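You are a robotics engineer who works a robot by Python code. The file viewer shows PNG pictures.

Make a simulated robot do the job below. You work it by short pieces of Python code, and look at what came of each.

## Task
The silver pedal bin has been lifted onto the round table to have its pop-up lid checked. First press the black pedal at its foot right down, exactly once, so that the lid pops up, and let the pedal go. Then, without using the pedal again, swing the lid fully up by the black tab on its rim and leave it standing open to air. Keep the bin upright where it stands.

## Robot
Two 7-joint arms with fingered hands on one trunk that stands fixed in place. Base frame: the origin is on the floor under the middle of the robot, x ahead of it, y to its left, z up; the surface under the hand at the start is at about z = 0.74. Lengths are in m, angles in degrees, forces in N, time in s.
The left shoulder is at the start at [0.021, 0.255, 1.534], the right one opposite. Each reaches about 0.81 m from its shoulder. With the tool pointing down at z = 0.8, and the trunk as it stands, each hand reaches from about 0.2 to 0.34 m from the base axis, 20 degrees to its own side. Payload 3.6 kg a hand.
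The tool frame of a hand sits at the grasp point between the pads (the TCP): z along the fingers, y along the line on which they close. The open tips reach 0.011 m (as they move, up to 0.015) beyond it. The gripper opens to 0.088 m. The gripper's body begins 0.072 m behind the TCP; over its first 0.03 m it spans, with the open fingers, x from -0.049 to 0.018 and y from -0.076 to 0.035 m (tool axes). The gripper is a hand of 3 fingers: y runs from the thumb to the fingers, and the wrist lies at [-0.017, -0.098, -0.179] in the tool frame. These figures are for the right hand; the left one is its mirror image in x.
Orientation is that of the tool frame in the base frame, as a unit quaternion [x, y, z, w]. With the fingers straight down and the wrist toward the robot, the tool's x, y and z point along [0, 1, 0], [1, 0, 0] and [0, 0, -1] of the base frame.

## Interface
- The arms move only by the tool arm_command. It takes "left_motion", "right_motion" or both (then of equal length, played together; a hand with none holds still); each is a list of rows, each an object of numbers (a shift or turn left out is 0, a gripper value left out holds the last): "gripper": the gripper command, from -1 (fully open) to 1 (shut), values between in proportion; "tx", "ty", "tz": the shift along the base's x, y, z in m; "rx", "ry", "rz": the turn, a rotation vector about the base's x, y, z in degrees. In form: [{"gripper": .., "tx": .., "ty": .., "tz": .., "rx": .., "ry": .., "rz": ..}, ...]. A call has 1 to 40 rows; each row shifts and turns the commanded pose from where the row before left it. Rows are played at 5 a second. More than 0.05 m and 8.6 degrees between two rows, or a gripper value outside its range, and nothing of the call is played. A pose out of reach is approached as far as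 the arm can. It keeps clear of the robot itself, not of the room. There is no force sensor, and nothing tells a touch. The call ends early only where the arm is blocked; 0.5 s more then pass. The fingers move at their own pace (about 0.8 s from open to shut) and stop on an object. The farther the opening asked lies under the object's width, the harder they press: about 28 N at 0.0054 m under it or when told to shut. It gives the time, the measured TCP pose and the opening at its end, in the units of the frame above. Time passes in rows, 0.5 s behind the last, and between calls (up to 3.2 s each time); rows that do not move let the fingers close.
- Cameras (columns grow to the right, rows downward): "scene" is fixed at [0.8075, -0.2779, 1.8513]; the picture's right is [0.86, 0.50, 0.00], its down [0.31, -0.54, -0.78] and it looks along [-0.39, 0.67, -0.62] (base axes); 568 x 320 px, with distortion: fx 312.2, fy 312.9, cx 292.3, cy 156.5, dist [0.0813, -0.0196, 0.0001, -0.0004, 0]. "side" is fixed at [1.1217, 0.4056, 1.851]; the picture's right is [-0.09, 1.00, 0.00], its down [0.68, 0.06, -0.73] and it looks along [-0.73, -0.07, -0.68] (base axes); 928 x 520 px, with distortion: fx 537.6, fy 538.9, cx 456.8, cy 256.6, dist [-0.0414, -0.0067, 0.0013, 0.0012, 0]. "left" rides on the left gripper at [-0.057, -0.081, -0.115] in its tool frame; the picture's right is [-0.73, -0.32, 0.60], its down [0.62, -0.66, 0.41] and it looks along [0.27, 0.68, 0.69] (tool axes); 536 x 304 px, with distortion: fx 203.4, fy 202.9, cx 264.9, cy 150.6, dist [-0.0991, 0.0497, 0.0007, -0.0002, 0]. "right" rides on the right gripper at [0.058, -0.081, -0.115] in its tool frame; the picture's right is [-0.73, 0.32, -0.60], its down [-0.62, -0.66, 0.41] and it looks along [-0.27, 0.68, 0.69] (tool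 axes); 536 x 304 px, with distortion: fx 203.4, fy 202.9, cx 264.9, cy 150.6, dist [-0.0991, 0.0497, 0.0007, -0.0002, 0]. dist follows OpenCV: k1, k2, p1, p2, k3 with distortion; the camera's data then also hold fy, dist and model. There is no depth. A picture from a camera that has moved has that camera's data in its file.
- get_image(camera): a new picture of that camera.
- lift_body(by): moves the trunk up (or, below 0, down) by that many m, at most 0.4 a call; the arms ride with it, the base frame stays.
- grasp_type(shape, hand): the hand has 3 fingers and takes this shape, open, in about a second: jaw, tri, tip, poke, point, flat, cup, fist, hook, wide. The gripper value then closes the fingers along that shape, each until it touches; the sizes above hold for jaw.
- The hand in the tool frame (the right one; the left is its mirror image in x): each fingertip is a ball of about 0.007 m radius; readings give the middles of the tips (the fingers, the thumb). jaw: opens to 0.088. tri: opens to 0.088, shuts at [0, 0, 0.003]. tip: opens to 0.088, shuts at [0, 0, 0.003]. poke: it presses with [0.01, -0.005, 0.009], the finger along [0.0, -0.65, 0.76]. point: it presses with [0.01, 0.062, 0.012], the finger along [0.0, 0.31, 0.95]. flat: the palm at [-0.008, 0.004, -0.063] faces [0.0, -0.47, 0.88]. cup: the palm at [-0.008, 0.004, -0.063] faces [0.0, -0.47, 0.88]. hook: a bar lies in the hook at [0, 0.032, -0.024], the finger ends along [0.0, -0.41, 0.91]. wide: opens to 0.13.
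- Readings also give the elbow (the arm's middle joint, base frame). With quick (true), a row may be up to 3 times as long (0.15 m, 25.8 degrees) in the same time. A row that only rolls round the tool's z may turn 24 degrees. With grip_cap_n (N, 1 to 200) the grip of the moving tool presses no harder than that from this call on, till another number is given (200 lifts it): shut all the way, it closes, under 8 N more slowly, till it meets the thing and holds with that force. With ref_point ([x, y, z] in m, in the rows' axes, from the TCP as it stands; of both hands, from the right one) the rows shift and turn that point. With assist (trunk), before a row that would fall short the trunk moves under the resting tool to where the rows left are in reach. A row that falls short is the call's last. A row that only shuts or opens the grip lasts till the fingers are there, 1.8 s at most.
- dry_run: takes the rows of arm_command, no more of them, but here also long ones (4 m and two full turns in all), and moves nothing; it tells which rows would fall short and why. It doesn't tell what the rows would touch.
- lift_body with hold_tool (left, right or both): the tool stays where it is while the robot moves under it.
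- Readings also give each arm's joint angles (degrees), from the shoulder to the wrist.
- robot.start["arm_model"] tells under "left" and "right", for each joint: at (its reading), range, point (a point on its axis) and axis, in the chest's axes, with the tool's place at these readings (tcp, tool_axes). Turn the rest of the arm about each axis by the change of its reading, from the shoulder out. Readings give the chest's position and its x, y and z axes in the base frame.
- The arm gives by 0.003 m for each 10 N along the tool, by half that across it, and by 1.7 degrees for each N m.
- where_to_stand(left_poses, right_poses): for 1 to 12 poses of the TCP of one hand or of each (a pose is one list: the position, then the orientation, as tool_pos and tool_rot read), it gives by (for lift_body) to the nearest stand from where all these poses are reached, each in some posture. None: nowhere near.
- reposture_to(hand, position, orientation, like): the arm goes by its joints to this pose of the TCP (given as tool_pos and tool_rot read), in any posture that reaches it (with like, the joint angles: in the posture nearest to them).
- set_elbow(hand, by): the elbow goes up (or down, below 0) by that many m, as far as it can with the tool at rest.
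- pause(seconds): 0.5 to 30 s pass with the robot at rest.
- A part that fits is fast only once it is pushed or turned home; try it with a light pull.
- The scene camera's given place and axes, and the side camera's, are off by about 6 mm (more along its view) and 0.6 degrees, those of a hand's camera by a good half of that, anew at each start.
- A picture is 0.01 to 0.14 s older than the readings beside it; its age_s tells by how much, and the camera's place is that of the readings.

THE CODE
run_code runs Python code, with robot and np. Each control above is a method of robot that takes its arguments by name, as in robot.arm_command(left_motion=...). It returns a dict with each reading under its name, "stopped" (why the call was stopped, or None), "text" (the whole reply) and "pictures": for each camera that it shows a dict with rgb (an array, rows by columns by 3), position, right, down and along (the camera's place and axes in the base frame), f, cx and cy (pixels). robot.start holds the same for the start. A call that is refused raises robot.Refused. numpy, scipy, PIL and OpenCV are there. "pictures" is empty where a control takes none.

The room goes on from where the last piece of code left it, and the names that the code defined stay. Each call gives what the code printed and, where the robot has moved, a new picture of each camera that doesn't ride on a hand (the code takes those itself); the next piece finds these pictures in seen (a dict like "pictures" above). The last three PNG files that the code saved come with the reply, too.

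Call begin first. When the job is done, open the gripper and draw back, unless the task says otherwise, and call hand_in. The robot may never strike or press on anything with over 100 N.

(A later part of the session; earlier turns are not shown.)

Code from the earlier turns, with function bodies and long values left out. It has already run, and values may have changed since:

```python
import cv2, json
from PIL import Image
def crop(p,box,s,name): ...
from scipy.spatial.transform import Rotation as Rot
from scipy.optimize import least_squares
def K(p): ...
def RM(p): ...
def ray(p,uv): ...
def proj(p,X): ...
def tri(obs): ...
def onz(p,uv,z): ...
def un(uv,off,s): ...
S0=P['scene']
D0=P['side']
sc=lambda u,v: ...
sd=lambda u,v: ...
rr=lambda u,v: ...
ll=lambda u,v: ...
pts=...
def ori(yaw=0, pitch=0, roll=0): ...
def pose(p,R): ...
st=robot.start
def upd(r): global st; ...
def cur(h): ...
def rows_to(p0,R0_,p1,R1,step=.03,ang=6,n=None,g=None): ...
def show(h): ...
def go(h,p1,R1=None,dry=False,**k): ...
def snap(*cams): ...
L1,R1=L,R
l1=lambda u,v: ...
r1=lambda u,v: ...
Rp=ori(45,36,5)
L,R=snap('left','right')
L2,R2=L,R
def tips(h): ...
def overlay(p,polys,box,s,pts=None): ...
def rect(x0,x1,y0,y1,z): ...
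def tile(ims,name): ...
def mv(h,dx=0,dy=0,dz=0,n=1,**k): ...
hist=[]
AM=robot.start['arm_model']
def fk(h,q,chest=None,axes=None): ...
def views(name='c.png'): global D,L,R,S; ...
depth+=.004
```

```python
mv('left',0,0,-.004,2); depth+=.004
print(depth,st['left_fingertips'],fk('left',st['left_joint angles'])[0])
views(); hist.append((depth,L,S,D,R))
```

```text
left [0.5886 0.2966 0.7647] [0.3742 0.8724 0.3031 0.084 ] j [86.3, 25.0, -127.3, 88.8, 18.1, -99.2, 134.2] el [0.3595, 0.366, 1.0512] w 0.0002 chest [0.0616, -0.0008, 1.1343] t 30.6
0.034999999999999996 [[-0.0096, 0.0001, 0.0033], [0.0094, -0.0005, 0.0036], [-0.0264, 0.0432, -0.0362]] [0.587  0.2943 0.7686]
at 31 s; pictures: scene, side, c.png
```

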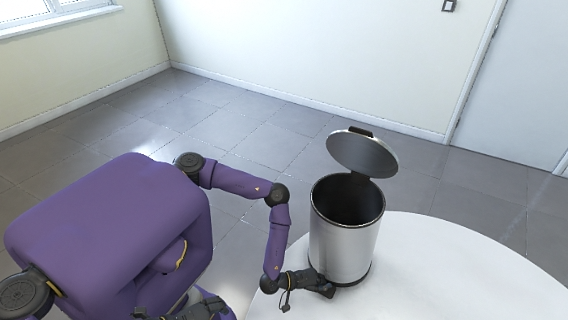

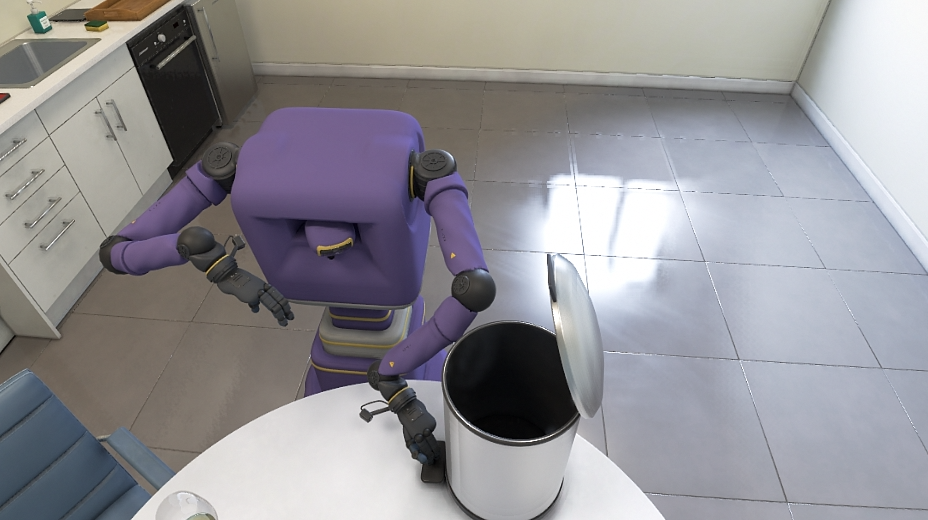

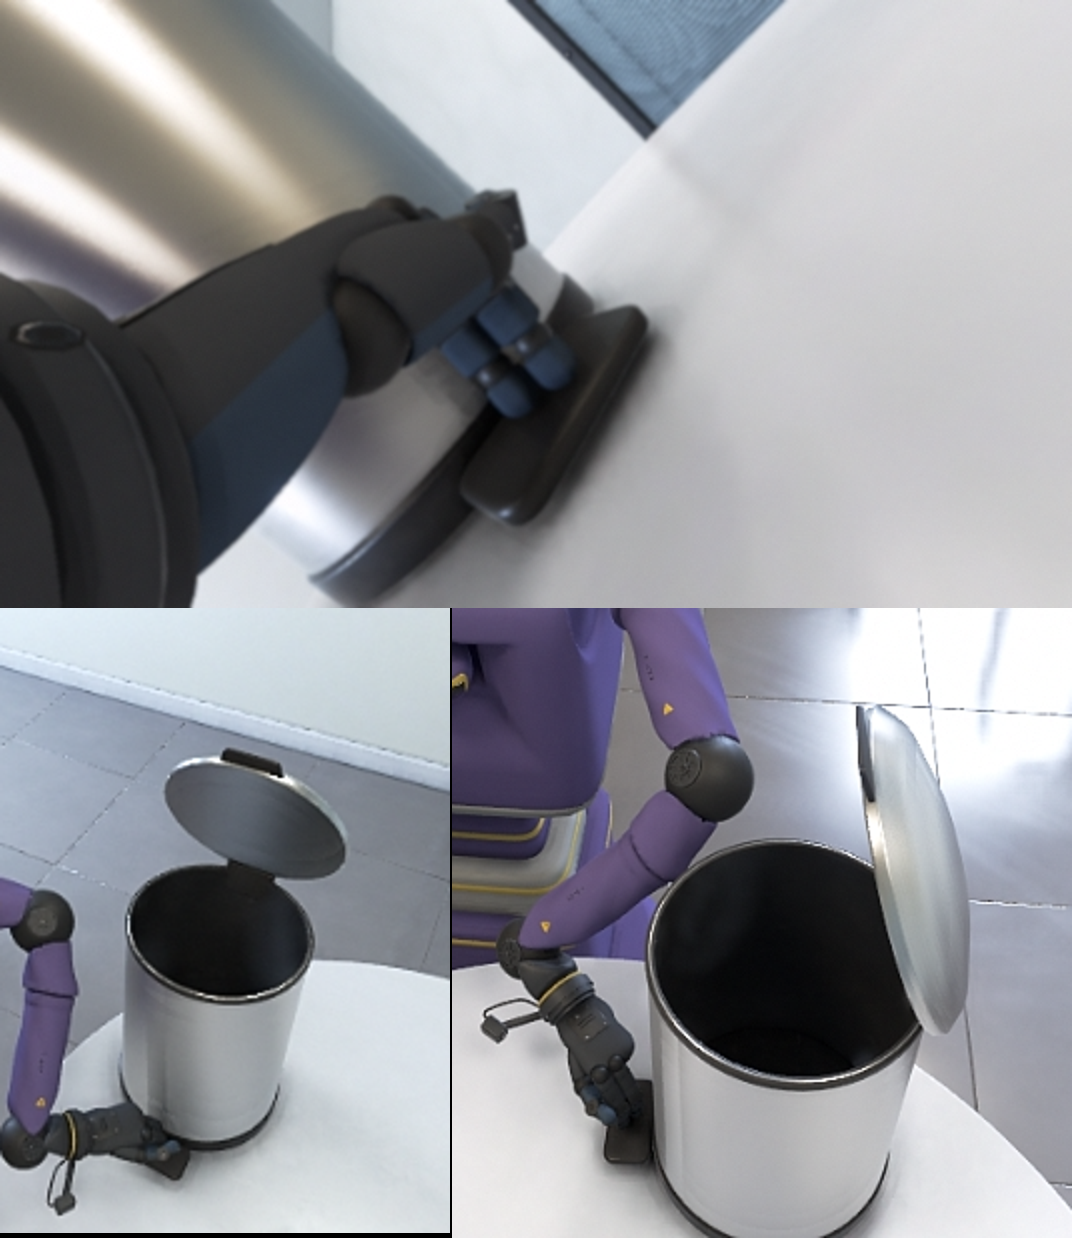

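```python
mv('left',0,0,-.003,2); depth+=.003
print(depth,st['left_fingertips'],fk('left',st['left_joint angles'])[0])
views(); hist.append((depth,L,S,D,R))
```

```text
left [0.5888 0.2968 0.7645] [0.3761 0.8711 0.3041 0.085 ] j [86.2, 24.9, -127.3, 88.6, 18.0, -99.2, 134.2] el [0.3598, 0.3656, 1.0522] w 0.0002 chest [0.0609, 0.0, 1.1338] t 31.0
0.038 [[-0.0096, 0.0001, 0.0033], [0.0094, -0.0005, 0.0036], [-0.0264, 0.0432, -0.0362]] [0.5868 0.295  0.768 ]
at 31 s; pictures: scene, side, c.png
```

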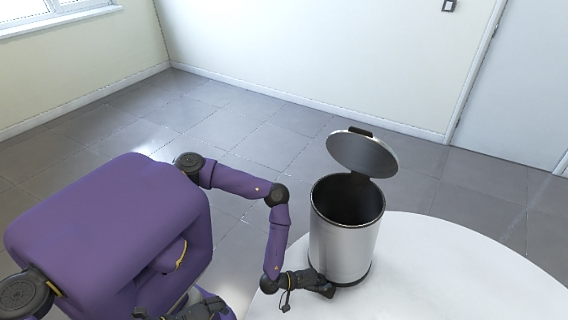

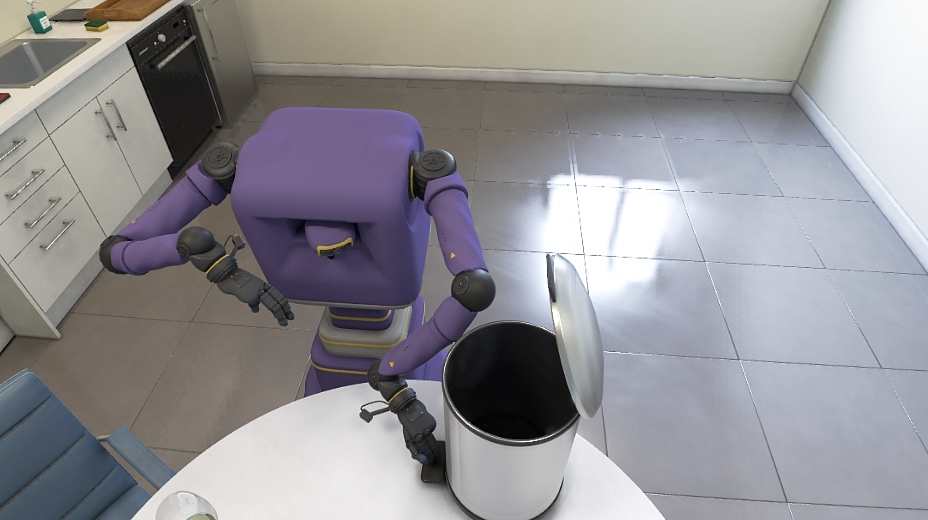

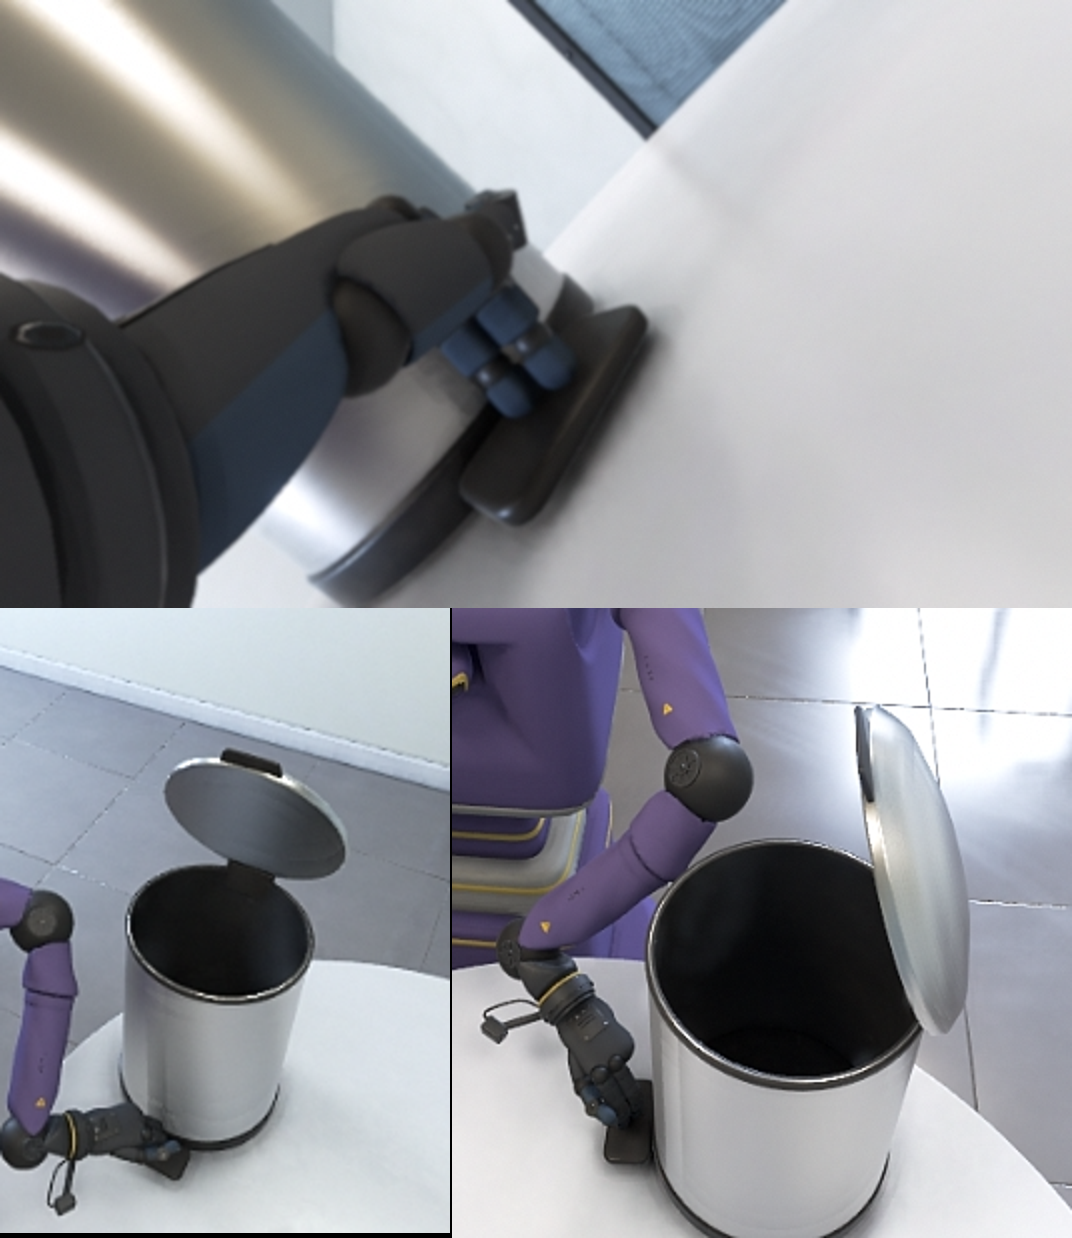

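```python
rows=[dict(tz=.003) for _ in range(16)]+[dict(tz=.008,ty=-.004,tx=-.002) for _ in range(6)]
upd(robot.arm_command(left_motion=rows)); show('left')
views()
```

```text
left [0.5737 0.2706 0.8544] [0.378 0.872 0.3   0.082] j [96.7, 27.9, -123.5, 104.3, 24.1, -108.7, 129.5] el [0.3624, 0.3791, 1.105] w 0.0002 chest [0.0624, 0.0007, 1.1323] t 35.8
at 36 s; pictures: scene, side, c.png
```

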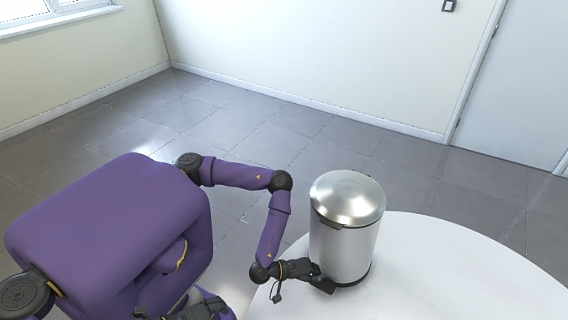

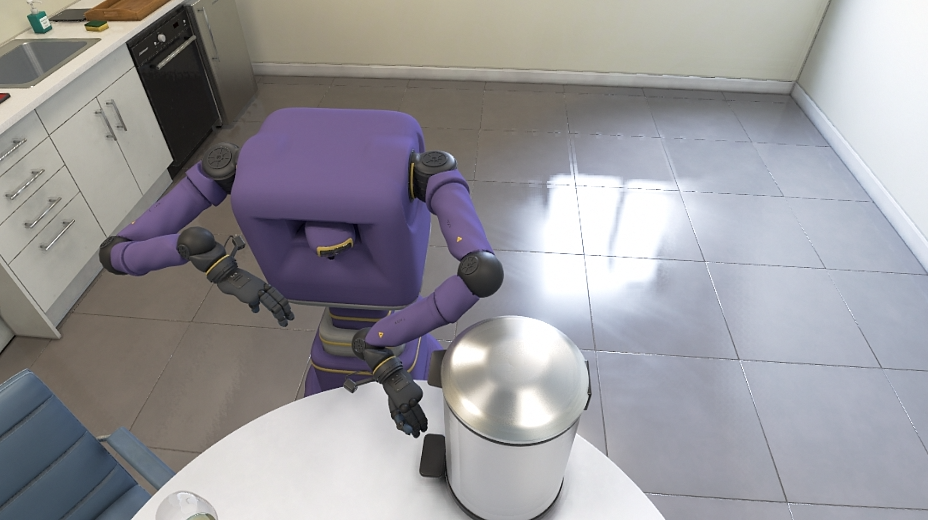

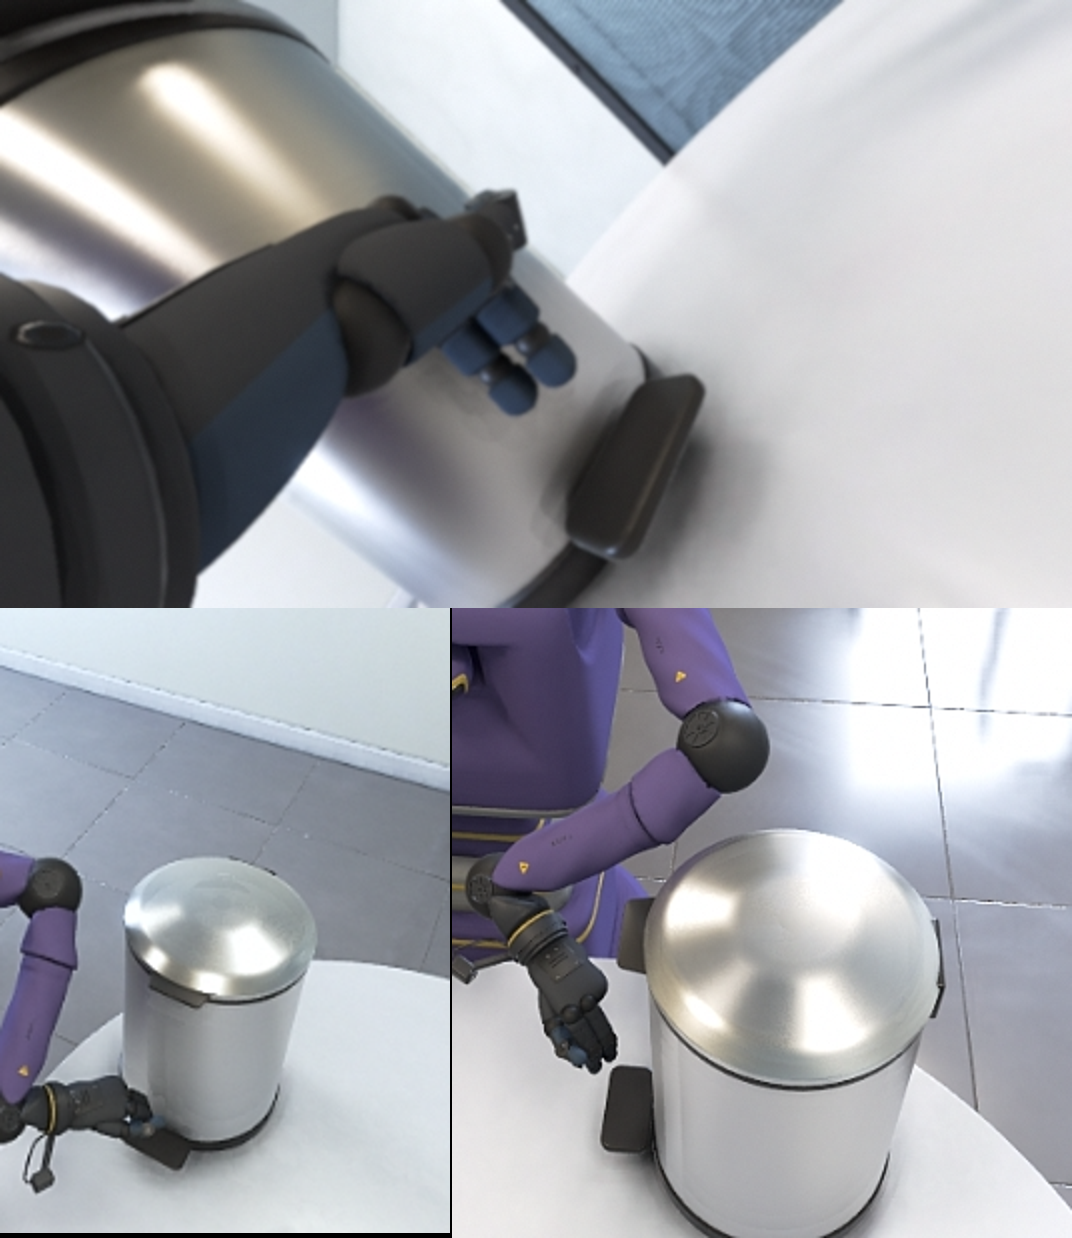

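```python
L5,S5,D5=L,S,D
def cr(p,box,s,g=.7):
    im=Image.fromarray(p['rgb']).crop(box); im=im.resize((im.width*s,im.height*s),Image.BICUBIC); return im.point(lambda v:int(255*(v/255)**g))
tile([cr(hist[2][3],(450,275,490,345),8),cr(hist[3][3],(485,260,525,330),8),cr(hist[4][3],(510,250,550,320),8),cr(hist[6][3],(535,245,575,315),8)],'a.png')
tile([cr(hist[3][2],(325,130,385,190),8),cr(hist[4][2],(325,120,385,180),8),cr(hist[6][2],(325,120,385,180),8)],'b.png')
tile([cr(L2,(70,10,180,90),8),cr(D5,(565,340,605,430),8)],'c.png')
```

```text
at 36 s; pictures: a.png, b.png, c.png
```

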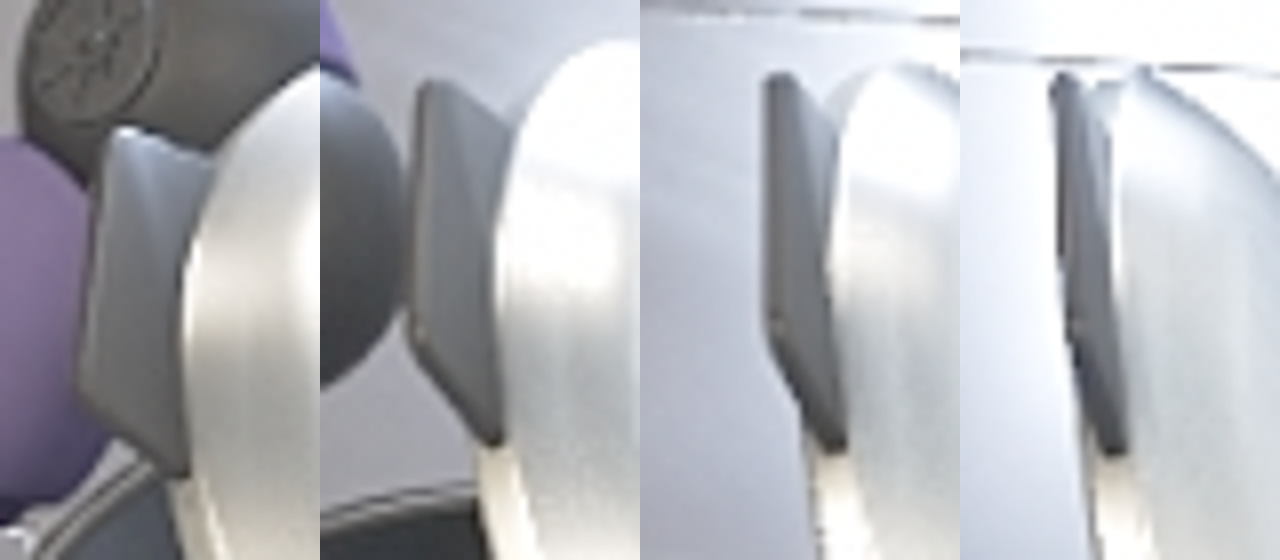

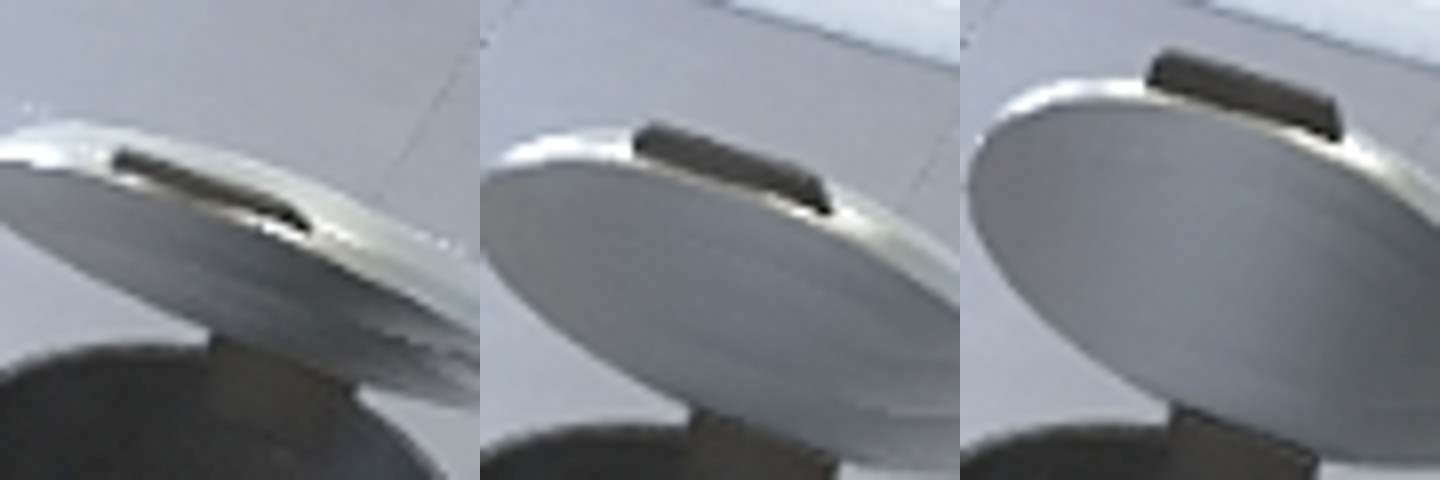

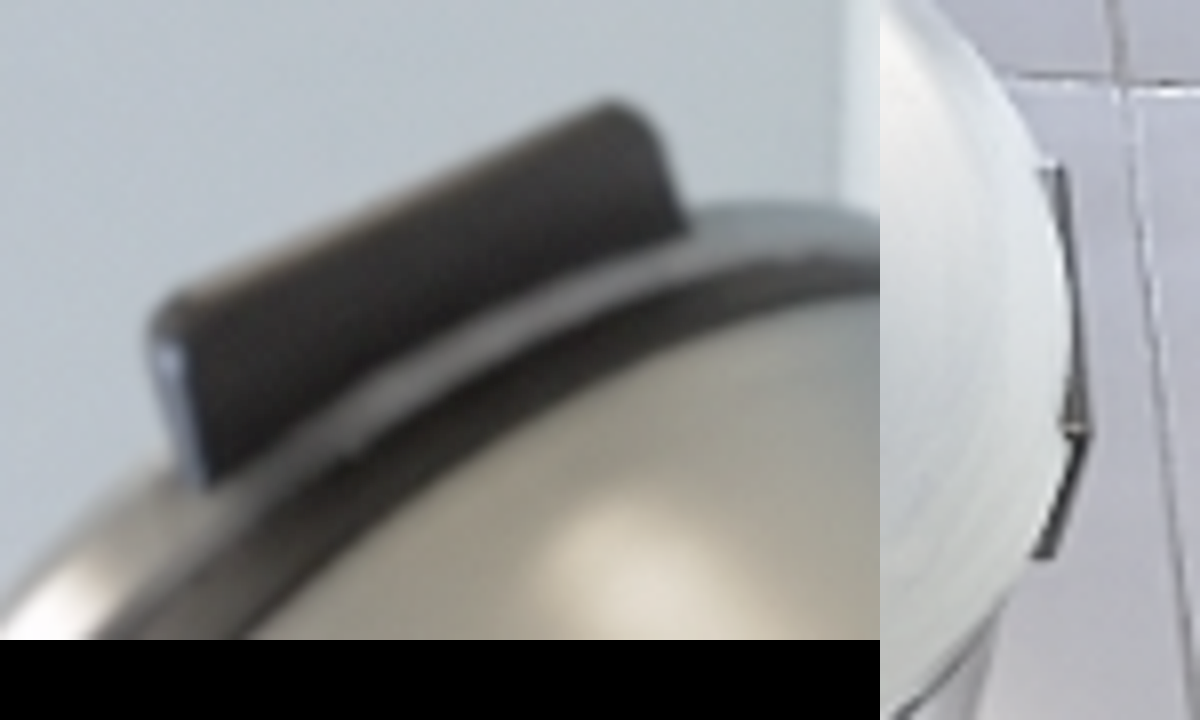

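```python
def adj(p,d):
    q=dict(p); M=RM(p); q['position']=p['position']+M.T@d[:3]
    M2=Rot.from_rotvec(d[3:]).as_matrix()@M; q['right'],q['down'],q['along']=M2; return q
obs=[] # cam, pic, uv, point(0 left,1 right), angle idx
def add(cam,p,uv,k,a): obs.append((cam,p,np.array(uv),k,a))
for k,nm in enumerate(['tab L','tab R']):
    for cam,(p,uv) in zip([0,1,3,2],pts[nm]): add(cam,p,uv,k,0)
add(2,L2,un((155,305),(70,10),8),0,0);add(2,L2,un((630,88),(70,10),8),1,0)
for a,(off,f,n) in enumerate([((450,275),(115,128),(85,395)),((485,260),(105,80),(95,338)),((510,250),(135,72),(133,328)),((535,245),(102,72),(115,328))]):
    add(1,D0,un(f,off,8),0,a+1);add(1,D0,un(n,off,8),1,a+1)
for a,(off,f,n) in enumerate([((325,130),(115,158),(295,207)),((325,120),(165,126),(340,178)),((325,120),(198,50),(375,97))]):
    add(0,S0,un(f,off,8),0,a+2);add(0,S0,un(n,off,8),1,a+2)
extra=[]
for k,nm in enumerate(['pedal L','pedal R']):
    for cam,(p,uv) in zip([0,1,3,2],pts[nm]): extra.append((cam,p,np.array(uv),k))
extra+= [(2,L1,np.array(l1(505,650)[1]),0),(2,L1,np.array(l1(447,180)[1]),1),(3,R1,np.array(r1(335,355)[1]),0),(3,R1,np.array(r1(628,365)[1]),1)]
def model(v):
    cx,cy,yaw,ty,tz,w,hy,hz=v[:8]; Rz=Rot.from_euler('z',yaw)
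    def pt(k,th):
        loc=np.array([(k-.5)*w,ty-hy,tz-hz]); return np.array([cx,cy,0])+Rz.apply(Rot.from_euler('x',-th).apply(loc)+[0,hy,hz])
    return pt
def res(v):
    pt=model(v); th=np.r_[0,v[8:12]]; ds=v[12:36].reshape(4,6); pe=v[36:42].reshape(2,3); out=[]
    for cam,p,uv,k,a in obs: out+=list((proj(adj(p,ds[cam]),pt(k,th[a]))[0]-uv)/.6)
    for cam,p,uv,k in extra: out+=list((proj(adj(p,ds[cam]),pe[k])[0]-uv)/1.0)
    for c,s in enumerate([1,1,.55,.55]): out+=list(ds[c]/(s*np.array([.004,.004,.006,.006,.006,.006])))
    out+=[(v[1]-.452)/.0001,(v[6]-.12)/.01,(v[7]-1.097)/.01]
    return np.array(out)
v0=np.r_[.59,.452,0,-.143,1.097,.068,.12,1.097,np.radians([38,55,65,73]),np.zeros(24),.544,.28,.78,.636,.28,.78]
fit=least_squares(res,v0); v=fit.x; sd_=np.sqrt(np.diag(np.linalg.inv(fit.jac.T@fit.jac)))
print(v[:8],sd_[:8],np.degrees(v[8:12]),v[12:36].reshape(4,6),v[36:],np.round(fit.fun,1),sep='\n')
DS=v[12:36].reshape(4,6)
```

```text
[ 0.591   0.452   0.0043 -0.1439  1.0958  0.0657  0.1262  1.0914]
[0.0017 0.0001 0.0066 0.002  0.0019 0.0006 0.0045 0.0032]
[36.2878 51.3325 61.1822 67.9232]
[[-0.0007 -0.0012  0.0044 -0.0014  0.0013 -0.0009]
 [ 0.0001  0.0008 -0.0059  0.0022  0.0014 -0.0003]
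 [ 0.0003  0.0003  0.0017  0.0006 -0.001  -0.0012]
 [ 0.0008  0.0007  0.0019  0.002  -0.001   0.0006]]
[0.5447 0.2792 0.7818 0.6388 0.28   0.7795]
[ 0.8 -0.6  0.1  2.5  0.5 -0.8  0.2 -0.5 -0.1 -0.   0.3 -2.5 -0.1  0.7
  0.2  0.3 -0.4 -0.1  0.6  0.2 -0.3  0.1 -0.1 -0.6  0.3 -0.8 -0.2  0.9
 -0.6 -0.7  0.2  1.7  0.2 -1.7  0.3  0.8  0.2 -1.  -0.9  0.7  0.1 -0.8
 -0.  -0.7  0.4  0.7 -0.4  1.3 -0.4 -0.  -0.4  0.9  0.1  0.3  0.7  0.3
  0.2  0.5 -0.1 -0.2 -0.4  0.5 -0.2  0.2 -0.3 -0.2 -0.7  0.  -0.5 -0.6
  0.3  0.7 -0.2 -0.3  0.7 -0.2  0.2 -0.1  0.   0.2 -1.   0.4  0.2 -0.1
  0.1  0.2  0.5  0.2 -0.3 -0.4  0.4  0.3  0.6  0.6 -0.3  0.2  0.   0.6
 -0.6]
at 36 s; pictures: none, as the robot has not moved
```

```python
go('left',[.52,.21,.95],Rp,step=.025)
H=np.array([.591,.577,1.092])
def grasp(phi,tilt=0):
    return ori(90-phi,90-tilt,0)
def arc(p,R_,th):
    Q=Rot.from_euler('x',-th,degrees=True); return H+Q.apply(np.array(p)-H),Q*R_
G=np.array([.588,.316,1.096])
rng=np.array(AM['left']['range'])
chests={0:([.004,0,1.534],.2),-.1:([.006,0,1.434],.6),-.2:([.014,0,1.334],1.8),-.3:([.033,0,1.234],4.7),-.4:([.061,0,1.134],8.7)}
def fkfast(q):
    m=AM['left'];Rm=np.eye(3);t=np.zeros(3);el=None
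    for i,(a,p,q0,qq) in enumerate(zip(m['axis'],m['point'],m['at'],q)):
        a=np.array(a);p=np.array(p)
        if i==3: el=Rm@p+t
        Rj=cv2.Rodrigues(a/np.linalg.norm(a)*np.radians(qq-q0))[0]; t=Rm@(p-Rj@p)+t; Rm=Rm@Rj
    return Rm@m['tcp']+t,Rm@np.array(m['tool_axes']).T,el
def ik(p,R_,q0,lift):
    c,pit=chests[lift];C=Rot.from_euler('y',pit,degrees=True).as_matrix();pt=C.T@(p-c);Rt=C.T@R_.as_matrix()
    def f(q):
        a,B,_=fkfast(q); return np.r_[(a-pt)*100,cv2.Rodrigues(B@Rt.T)[0].ravel()*20,(q-q0)*.002]
    r=least_squares(f,np.clip(q0,rng[:,0]+4.1,rng[:,1]-4.1),bounds=(rng[:,0]+4,rng[:,1]-4),max_nfev=40)
    return r.x,np.linalg.norm(r.fun[:6]),C@fkfast(r.x)[2]+c
import time;t0=time.time()
for lift in (-.2,-.3,-.4):
  for phi in (25,40,55):
    for q0 in ([30,20,-30,100,0,0,0],st['left_joint angles']):
        q=np.array(q0,float);out=[]
        for th in (0,0,25,50,75,105):
            q,e,el=ik(*arc(G,grasp(phi),th),q,lift);out.append((q,e,el))
        print(lift,phi,np.round([o[1] for o in out],1),np.round(out[1][0]),np.round(out[1][2],2),np.round(out[-1][0]),np.round(out[-1][2],2))
print(time.time()-t0)
```

```text
left [0.5205 0.2129 0.9502] [0.376  0.8721 0.303  0.079 ] j [116.8, 16.6, -127.8, 118.5, 50.4, -116.1, 141.4] el [0.3727, 0.3233, 1.2103] w 0.0002 chest [0.0618, -0.0009, 1.134] t 37.6
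-0.2 25 [0.  0.  0.  0.  0.  0.2] [ 37. -16.  17.  41.  25.  81. -63.] [0.23 0.18 1.1 ] [ 108.   30.   44.   12.  120.   80. -121.] [0.27 0.43 1.43]
-0.2 25 [1.4 1.4 3.3 0.  0.  0.2] [  61.   -5. -143.   14.   10. -111.  127.] [0.29 0.21 1.16] [ 116.   39. -114.   12.   92.  -76.   71.] [0.27 0.43 1.43]
-0.2 40 [0. 0. 0. 0. 0. 0.] [ 26. -16.  16.  60.  18.  62. -51.] [0.18 0.17 1.07] [  92.   18.   50.   52.  133.   82. -131.] [0.32 0.37 1.36]
-0.2 40 [0. 0. 0. 0. 0. 0.] [  54.   22.  -91.   60.  -57. -111.  112.] [0.27 0.34 1.15] [ 82.  48. -18.  52.  23. -89.  82.] [0.25 0.48 1.33]
-0.2 55 [0. 0. 0. 0. 0. 0.] [ 19. -12.  13.  71.  14.  49. -37.] [0.15 0.19 1.05] [  80.   17.   45.   68.  151.   80. -125.] [0.32 0.36 1.29]
-0.2 55 [0. 0. 0. 0. 0. 0.] [  63.   29. -111.   71.  -48. -111.  125.] [0.28 0.38 1.19] [ 85.  68. -54.  68.  49. -69. 111.] [0.17 0.53 1.33]
-0.3 25 [0.  0.  0.  0.  0.  1.9] [ 31. -19.   9.  74.  32.  62. -80.] [0.21 0.16 0.98] [ 123.   29.   50.   11.  108.   84. -122.] [0.27 0.42 1.37]
-0.3 25 [ 6.2  6.2 10.   9.9  5.7  1.9] [  69.   -8. -143.    6.   10. -111.  119.] [0.32 0.19 1.08] [125.  38. -68.  11.  44. -86.  67.] [0.27 0.42 1.37]
-0.3 40 [0. 0. 0. 0. 0. 0.] [ 24. -19.  10.  87.  27.  44. -67.] [0.17 0.16 0.96] [ 112.   23.   46.   37.  124.   85. -127.] [0.31 0.39 1.34]
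-0.3 40 [0. 0. 0. 0. 0. 0.] [  61.   34.  -85.   87.  -62. -111.   93.] [0.28 0.4  1.08] [106.  41. -13.  37.   6. -93.  71.] [0.28 0.45 1.31]
-0.3 55 [0. 0. 0. 0. 0. 0.] [ 20. -19.  15.  95.  11.  28. -42.] [0.15 0.16 0.95] [ 100.   17.   47.   61.  138.   83. -128.] [0.34 0.36 1.28]
-0.3 55 [0. 0. 0. 0. 0. 0.] [  75.   41. -107.   95.  -51. -111.  109.] [0.29 0.43 1.14] [ 98.  60. -43.  61.  42. -83.  99.] [0.22 0.51 1.27]
-0.4 25 [0.  0.  0.  0.  0.  4.3] [  37.    1.  -18.   95. -110.  -69.   66.] [0.25 0.25 0.87] [137.  27.  44.  11. -72. -88.  56.] [0.28 0.41 1.31]
-0.4 25 [10.2 10.2  3.2  0.   0.   4.3] [ 128.   24. -143.  101.   18. -111.  117.] [0.34 0.36 1.26] [ 145.   35. -129.   11.   96.  -85.   67.] [0.28 0.41 1.31]
-0.4 40 [0.  0.  0.  0.  0.  1.3] [  31.    4.  -15.  106. -102.  -55.   69.] [0.22 0.27 0.85] [137.  29.  38.  11. -60. -84.  63.] [0.27 0.42 1.31]
-0.4 40 [0.  0.  0.  0.  0.  1.3] [  73.   41.  -82.  106.  -60. -111.   78.] [0.31 0.44 1.03] [135.  33.  -5.  11. -16. -86.  66.] [0.27 0.42 1.31]
-0.4 55 [0. 0. 0. 0. 0. 0.] [ 25. -19.   9. 113.  50.  13. -84.] [0.19 0.16 0.86] [ 122.   21.   42.   44.  131.   85. -124.] [0.33 0.38 1.26]
-0.4 55 [0. 0. 0. 0. 0. 0.] [  91.   48. -107.  113.  -47. -111.   98.] [0.3  0.47 1.1 ] [122.  51. -44.  44.  34. -90.  88.] [0.26 0.48 1.24]
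4.745753765106201
at 38 s; pictures: scene, side
```

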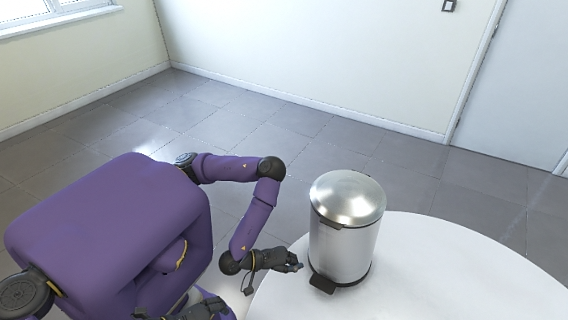

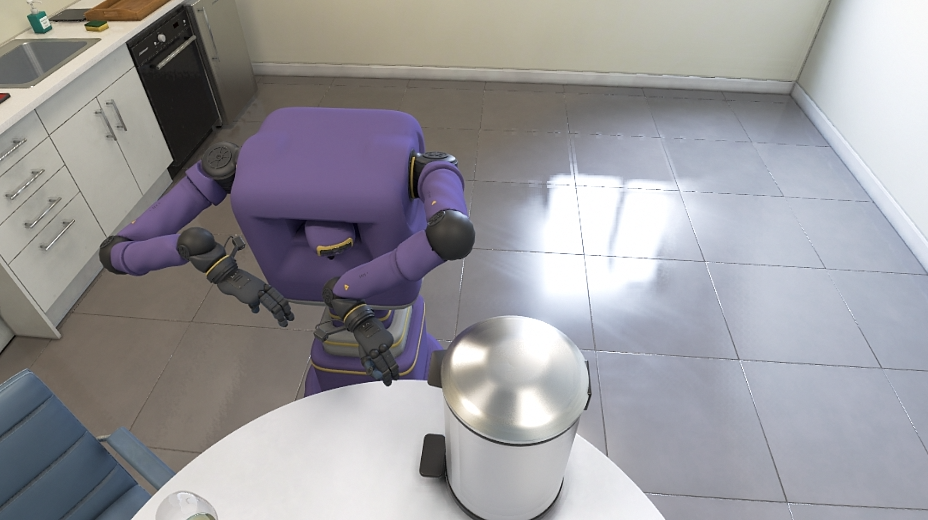

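```python
upd(robot.lift_body(by=.18)); show('left'); show('right')
upd(robot.grasp_type(shape='jaw',hand='left')); print(st['left_fingertips'])
G=np.array([.578,.3135,1.096])
def arcrows(p,R_,ths):
    rows=[];a=arc(p,R_,ths[0])
    for th in ths[1:]:
        b=arc(p,R_,th); rows+=rows_to(a[0],a[1],b[0],b[1],n=1); a=b
    return rows
for phi in (35,42,50):
    Rg=grasp(phi); pre=G-.07*Rg.apply([0,0,1]); p0,R0_=cur('left')
    rows=rows_to(p0,R0_,pre,Rg,n=8)+rows_to(pre,Rg,G,Rg,n=2)+arcrows(G,Rg,np.arange(0,113,8))
    print(phi,robot.dry_run(left_motion=rows)['text'])
```

```text
left [0.5224 0.212  1.1279] [0.376  0.8721 0.303  0.079 ] j [103.2, 20.3, -120.3, 109.3, 39.9, -115.7, 128.6] el [0.3325, 0.337, 1.3514] w 0.0002 chest [0.0184, -0.001, 1.3107] t 40.3
right [ 0.4195 -0.06    1.1813] [0.2119 0.9688 0.126  0.027 ] j [68.3, 41.6, -57.7, 122.1, -105.4, 61.2, -170.7] el [0.2672, -0.4417, 1.2246] w 0.0876 chest [0.0184, -0.001, 1.3107] t 40.3
[[-0.0102, 0.0482, 0.0046], [0.01, 0.0481, 0.004], [-0.0054, -0.0452, 0.0028]]
35 left hand would fall short: row 4, 5, 6, 7, 8, 24 (row 4: joint 3, 6 at its end (1 is at the shoulder); short by 0.008 m and 7.0 degrees; another posture of the arm reaches the last pose; with assist the robot looks for a place from which the rows are in reach)
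left fingertips at the last pose, as now bent (base frame): [[0.588, 0.725, 1.318], [0.571, 0.721, 1.308], [0.583, 0.638, 1.351]]
42 left hand would fall short: row 4, 5, 6, 7, 8, 24 (row 4: joint 3, 6 at its end (1 is at the shoulder); short by 0.008 m and 7.0 degrees; another posture of the arm reaches the last pose; with assist the robot looks for a place from which the rows are in reach)
left fingertips at the last pose, as now bent (base frame): [[0.588, 0.725, 1.32], [0.573, 0.72, 1.307], [0.583, 0.638, 1.352]]
50 left hand would fall short: row 4, 5, 6, 7, 8, 24 (row 4: joint 3, 6 at its end (1 is at the shoulder); short by 0.008 m and 7.0 degrees; another posture of the arm reaches the last pose; with assist the robot looks for a place from which the rows are in reach)
left fingertips at the last pose, as now bent (base frame): [[0.587, 0.726, 1.321], [0.574, 0.72, 1.307], [0.583, 0.638, 1.353]]
at 41 s; pictures: scene, side
```

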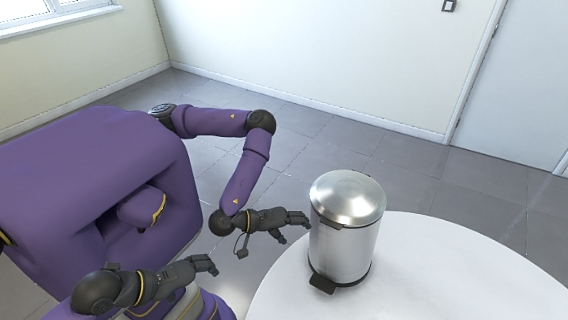

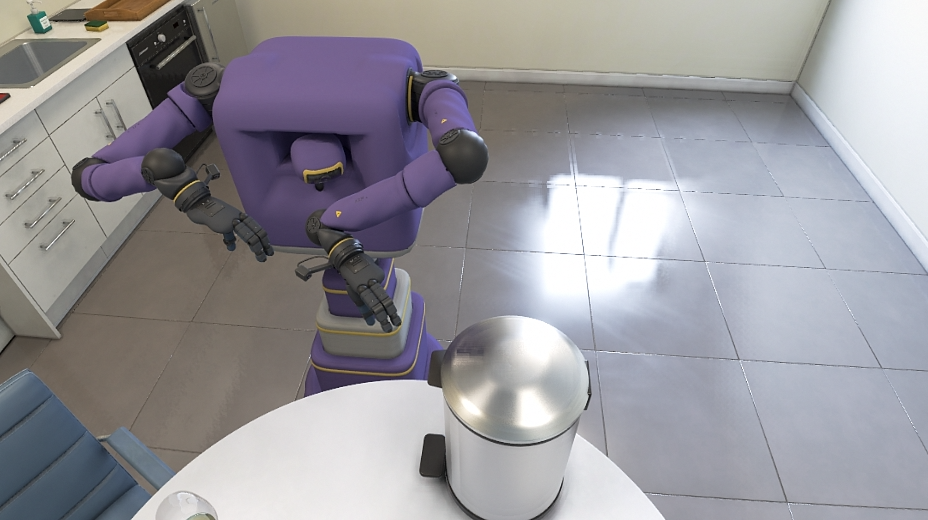

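```python
go('right',[.40,-.13,1.2])
go('left',[.50,.21,1.15],ori(40,40,0))
r=upd(robot.set_elbow(hand='left',by=-.2)); show('left')
for phi in (35,42,50):
    Rg=grasp(phi); pre=G-.07*Rg.apply([0,0,1]); p0,R0_=cur('left')
    rows=rows_to(p0,R0_,pre,Rg,n=8)+rows_to(pre,Rg,G,Rg,n=2)+arcrows(G,Rg,np.arange(0,113,8))
    print(phi,robot.dry_run(left_motion=rows)['text'])
```

```text
right [ 0.4042 -0.1136  1.1967] [0.2249 0.9657 0.126  0.032 ] j [100.6, 57.9, -97.2, 127.0, -93.0, 35.7, -171.6] el [0.2205, -0.5039, 1.3579] w 0.0876 chest [0.0163, -0.001, 1.3311] t 42.8
left [0.4986 0.2111 1.1503] [0.397 0.853 0.307 0.143] j [107.8, 20.9, -126.3, 119.2, 37.7, -115.7, 138.4] el [0.3277, 0.3449, 1.389] w 0.0881 chest [0.0182, 0.0002, 1.3218] t 43.8
left [0.4985 0.2109 1.1499] [0.398  0.8531 0.306  0.142 ] j [107.7, 20.8, -126.3, 119.1, 37.7, -115.7, 138.3] el [0.329, 0.3438, 1.3863] w 0.0881 chest [0.0181, 0.0001, 1.3219] t 44.3
35 left hand would fall short: row 3, 4, 5, 6, 7, 8, 24 (row 3: joint 3, 6 at its end (1 is at the shoulder); short by 0.006 m and 4.0 degrees; another posture of the arm reaches the last pose; with assist the robot looks for a place from which the rows are in reach)
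left fingertips at the last pose, as now bent (base frame): [[0.589, 0.728, 1.318], [0.572, 0.723, 1.307], [0.579, 0.632, 1.353]]
42 left hand would fall short: row 3, 4, 5, 6, 7, 8, 24 (row 3: joint 3, 6 at its end (1 is at the shoulder); short by 0.006 m and 4.0 degrees; another posture of the arm reaches the last pose; with assist the robot looks for a place from which the rows are in reach)
left fingertips at the last pose, as now bent (base frame): [[0.589, 0.728, 1.319], [0.574, 0.722, 1.307], [0.58, 0.631, 1.353]]
50 left hand would fall short: row 3, 4, 5, 6, 7, 8 (row 3: joint 3, 6 at its end (1 is at the shoulder); short by 0.008 m and 5.0 degrees; another posture of the arm reaches the last pose; with assist the robot looks for a place from which the rows are in reach)
left fingertips at the last pose, as now bent (base frame): [[0.587, 0.728, 1.32], [0.575, 0.722, 1.306], [0.58, 0.631, 1.353]]
at 44 s; pictures: scene, side
```

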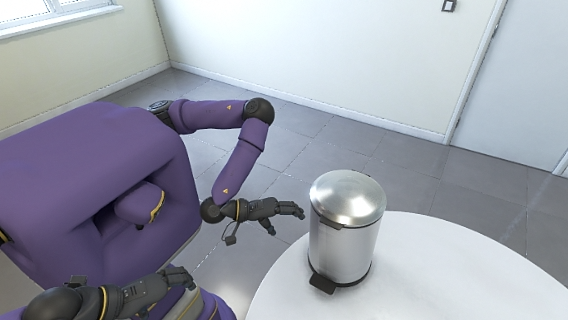

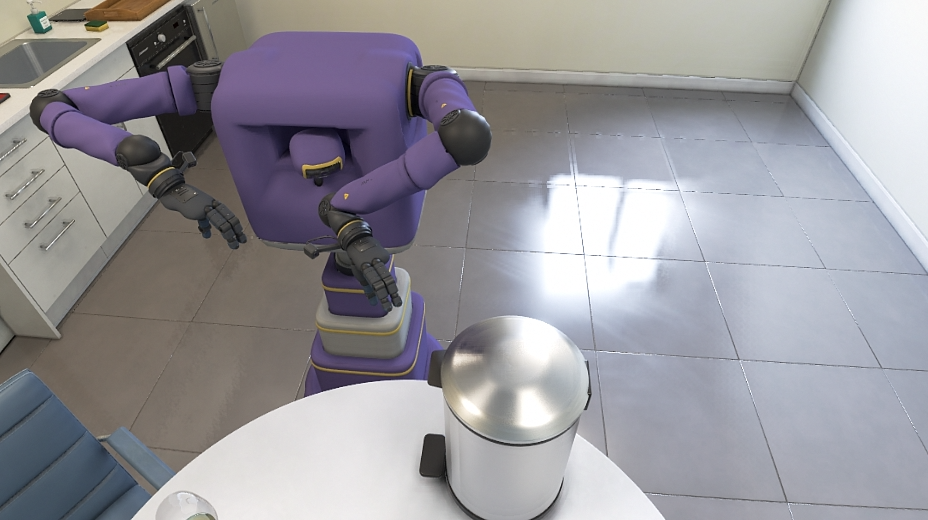

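```python
go('left',[.50,.27,1.27],ori(0,45,0),dry=True)
go('left',[.50,.27,1.27],ori(0,45,0))
r=upd(robot.set_elbow(hand='left',by=-.2)); show('left')
for phi in (35,42,50):
    Rg=grasp(phi); pre=G-.07*Rg.apply([0,0,1]); p0,R0_=cur('left')
    rows=rows_to(p0,R0_,pre,Rg,n=8)+rows_to(pre,Rg,G,Rg,n=2)+arcrows(G,Rg,np.arange(0,113,8))
    print(phi,robot.dry_run(left_motion=rows)['text'])
```

```text
every row is in reach
left fingertips at the last pose, as now bent (base frame): [[0.539, 0.259, 1.303], [0.539, 0.279, 1.303], [0.465, 0.269, 1.233]]
left [0.5011 0.2687 1.2686] [0.6539 0.6519 0.271  0.272 ] j [129.4, 66.6, -128.7, 138.0, 9.2, -64.6, 100.6] el [0.1603, 0.5335, 1.3883] w 0.0881 chest [0.0171, 0.001, 1.3153] t 46.2
left [0.502  0.2692 1.2693] [0.6529 0.6529 0.27   0.273 ] j [42.0, 55.9, -28.5, 137.9, 13.0, -73.2, 56.0] el [0.1749, 0.5057, 1.1881] w 0.0881 chest [0.0175, 0.0005, 1.3151] t 49.2
35 every row is in reach
left fingertips at the last pose, as now bent (base frame): [[0.587, 0.728, 1.318], [0.571, 0.724, 1.308], [0.578, 0.632, 1.353]]
42 every row is in reach
left fingertips at the last pose, as now bent (base frame): [[0.586, 0.728, 1.319], [0.571, 0.723, 1.307], [0.577, 0.631, 1.353]]
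50 every row is in reach
left fingertips at the last pose, as now bent (base frame): [[0.586, 0.729, 1.321], [0.573, 0.723, 1.306], [0.578, 0.632, 1.353]]
at 49 s; pictures: scene, side
```

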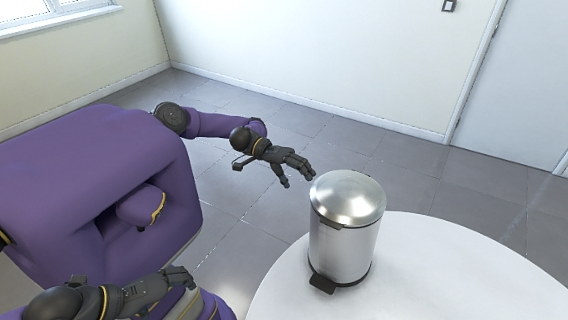

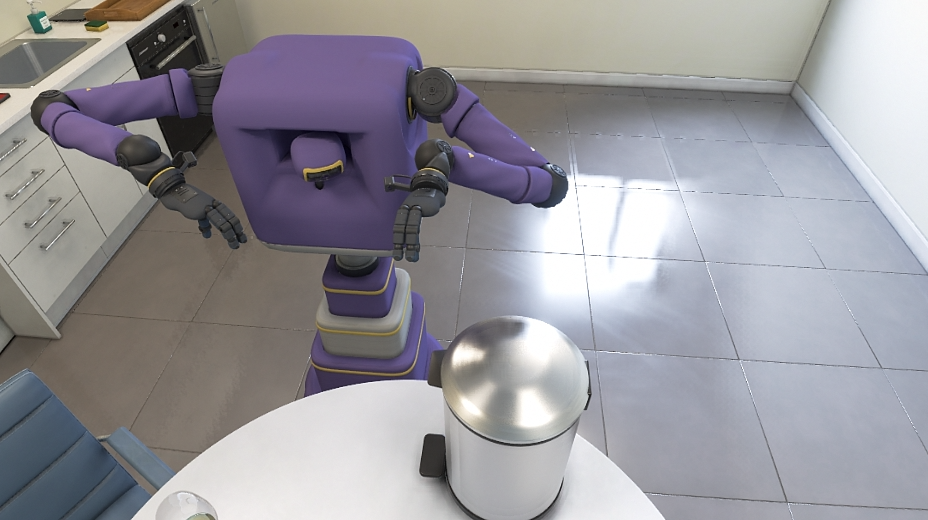

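```python
Rg=grasp(38); ax=Rg.apply([0,0,1]); pre=G-.06*ax
go('left',pre,Rg,g=.3,step=.02,ang=5)
print(st['left_fingertips'],tips('left'))
views()
tab=[rect(.558,.624,.308,.331,1.099),rect(.558,.624,.308,.331,1.093)]
overlay(L,tab,(130,60,400,280),4,tips('left')).save('a.png')
```

```text
left [0.5407 0.2647 1.0941] [0.229  0.6681 0.6691 0.231 ] j [31.2, 16.4, -53.8, 76.4, -94.0, -98.4, 92.0] el [0.1984, 0.3207, 1.0522] w 0.0298 chest [0.0175, -0.0012, 1.3151] t 52.4
[[-0.0109, 0.023, 0.0041], [0.0101, 0.0227, 0.0039], [-0.0004, -0.0236, 0.003]] [[0.5517 0.2612 1.1171]
 [0.5351 0.274  1.1168]
 [0.5429 0.2668 1.0705]]
at 52 s; pictures: scene, side, c.png, a.png
```

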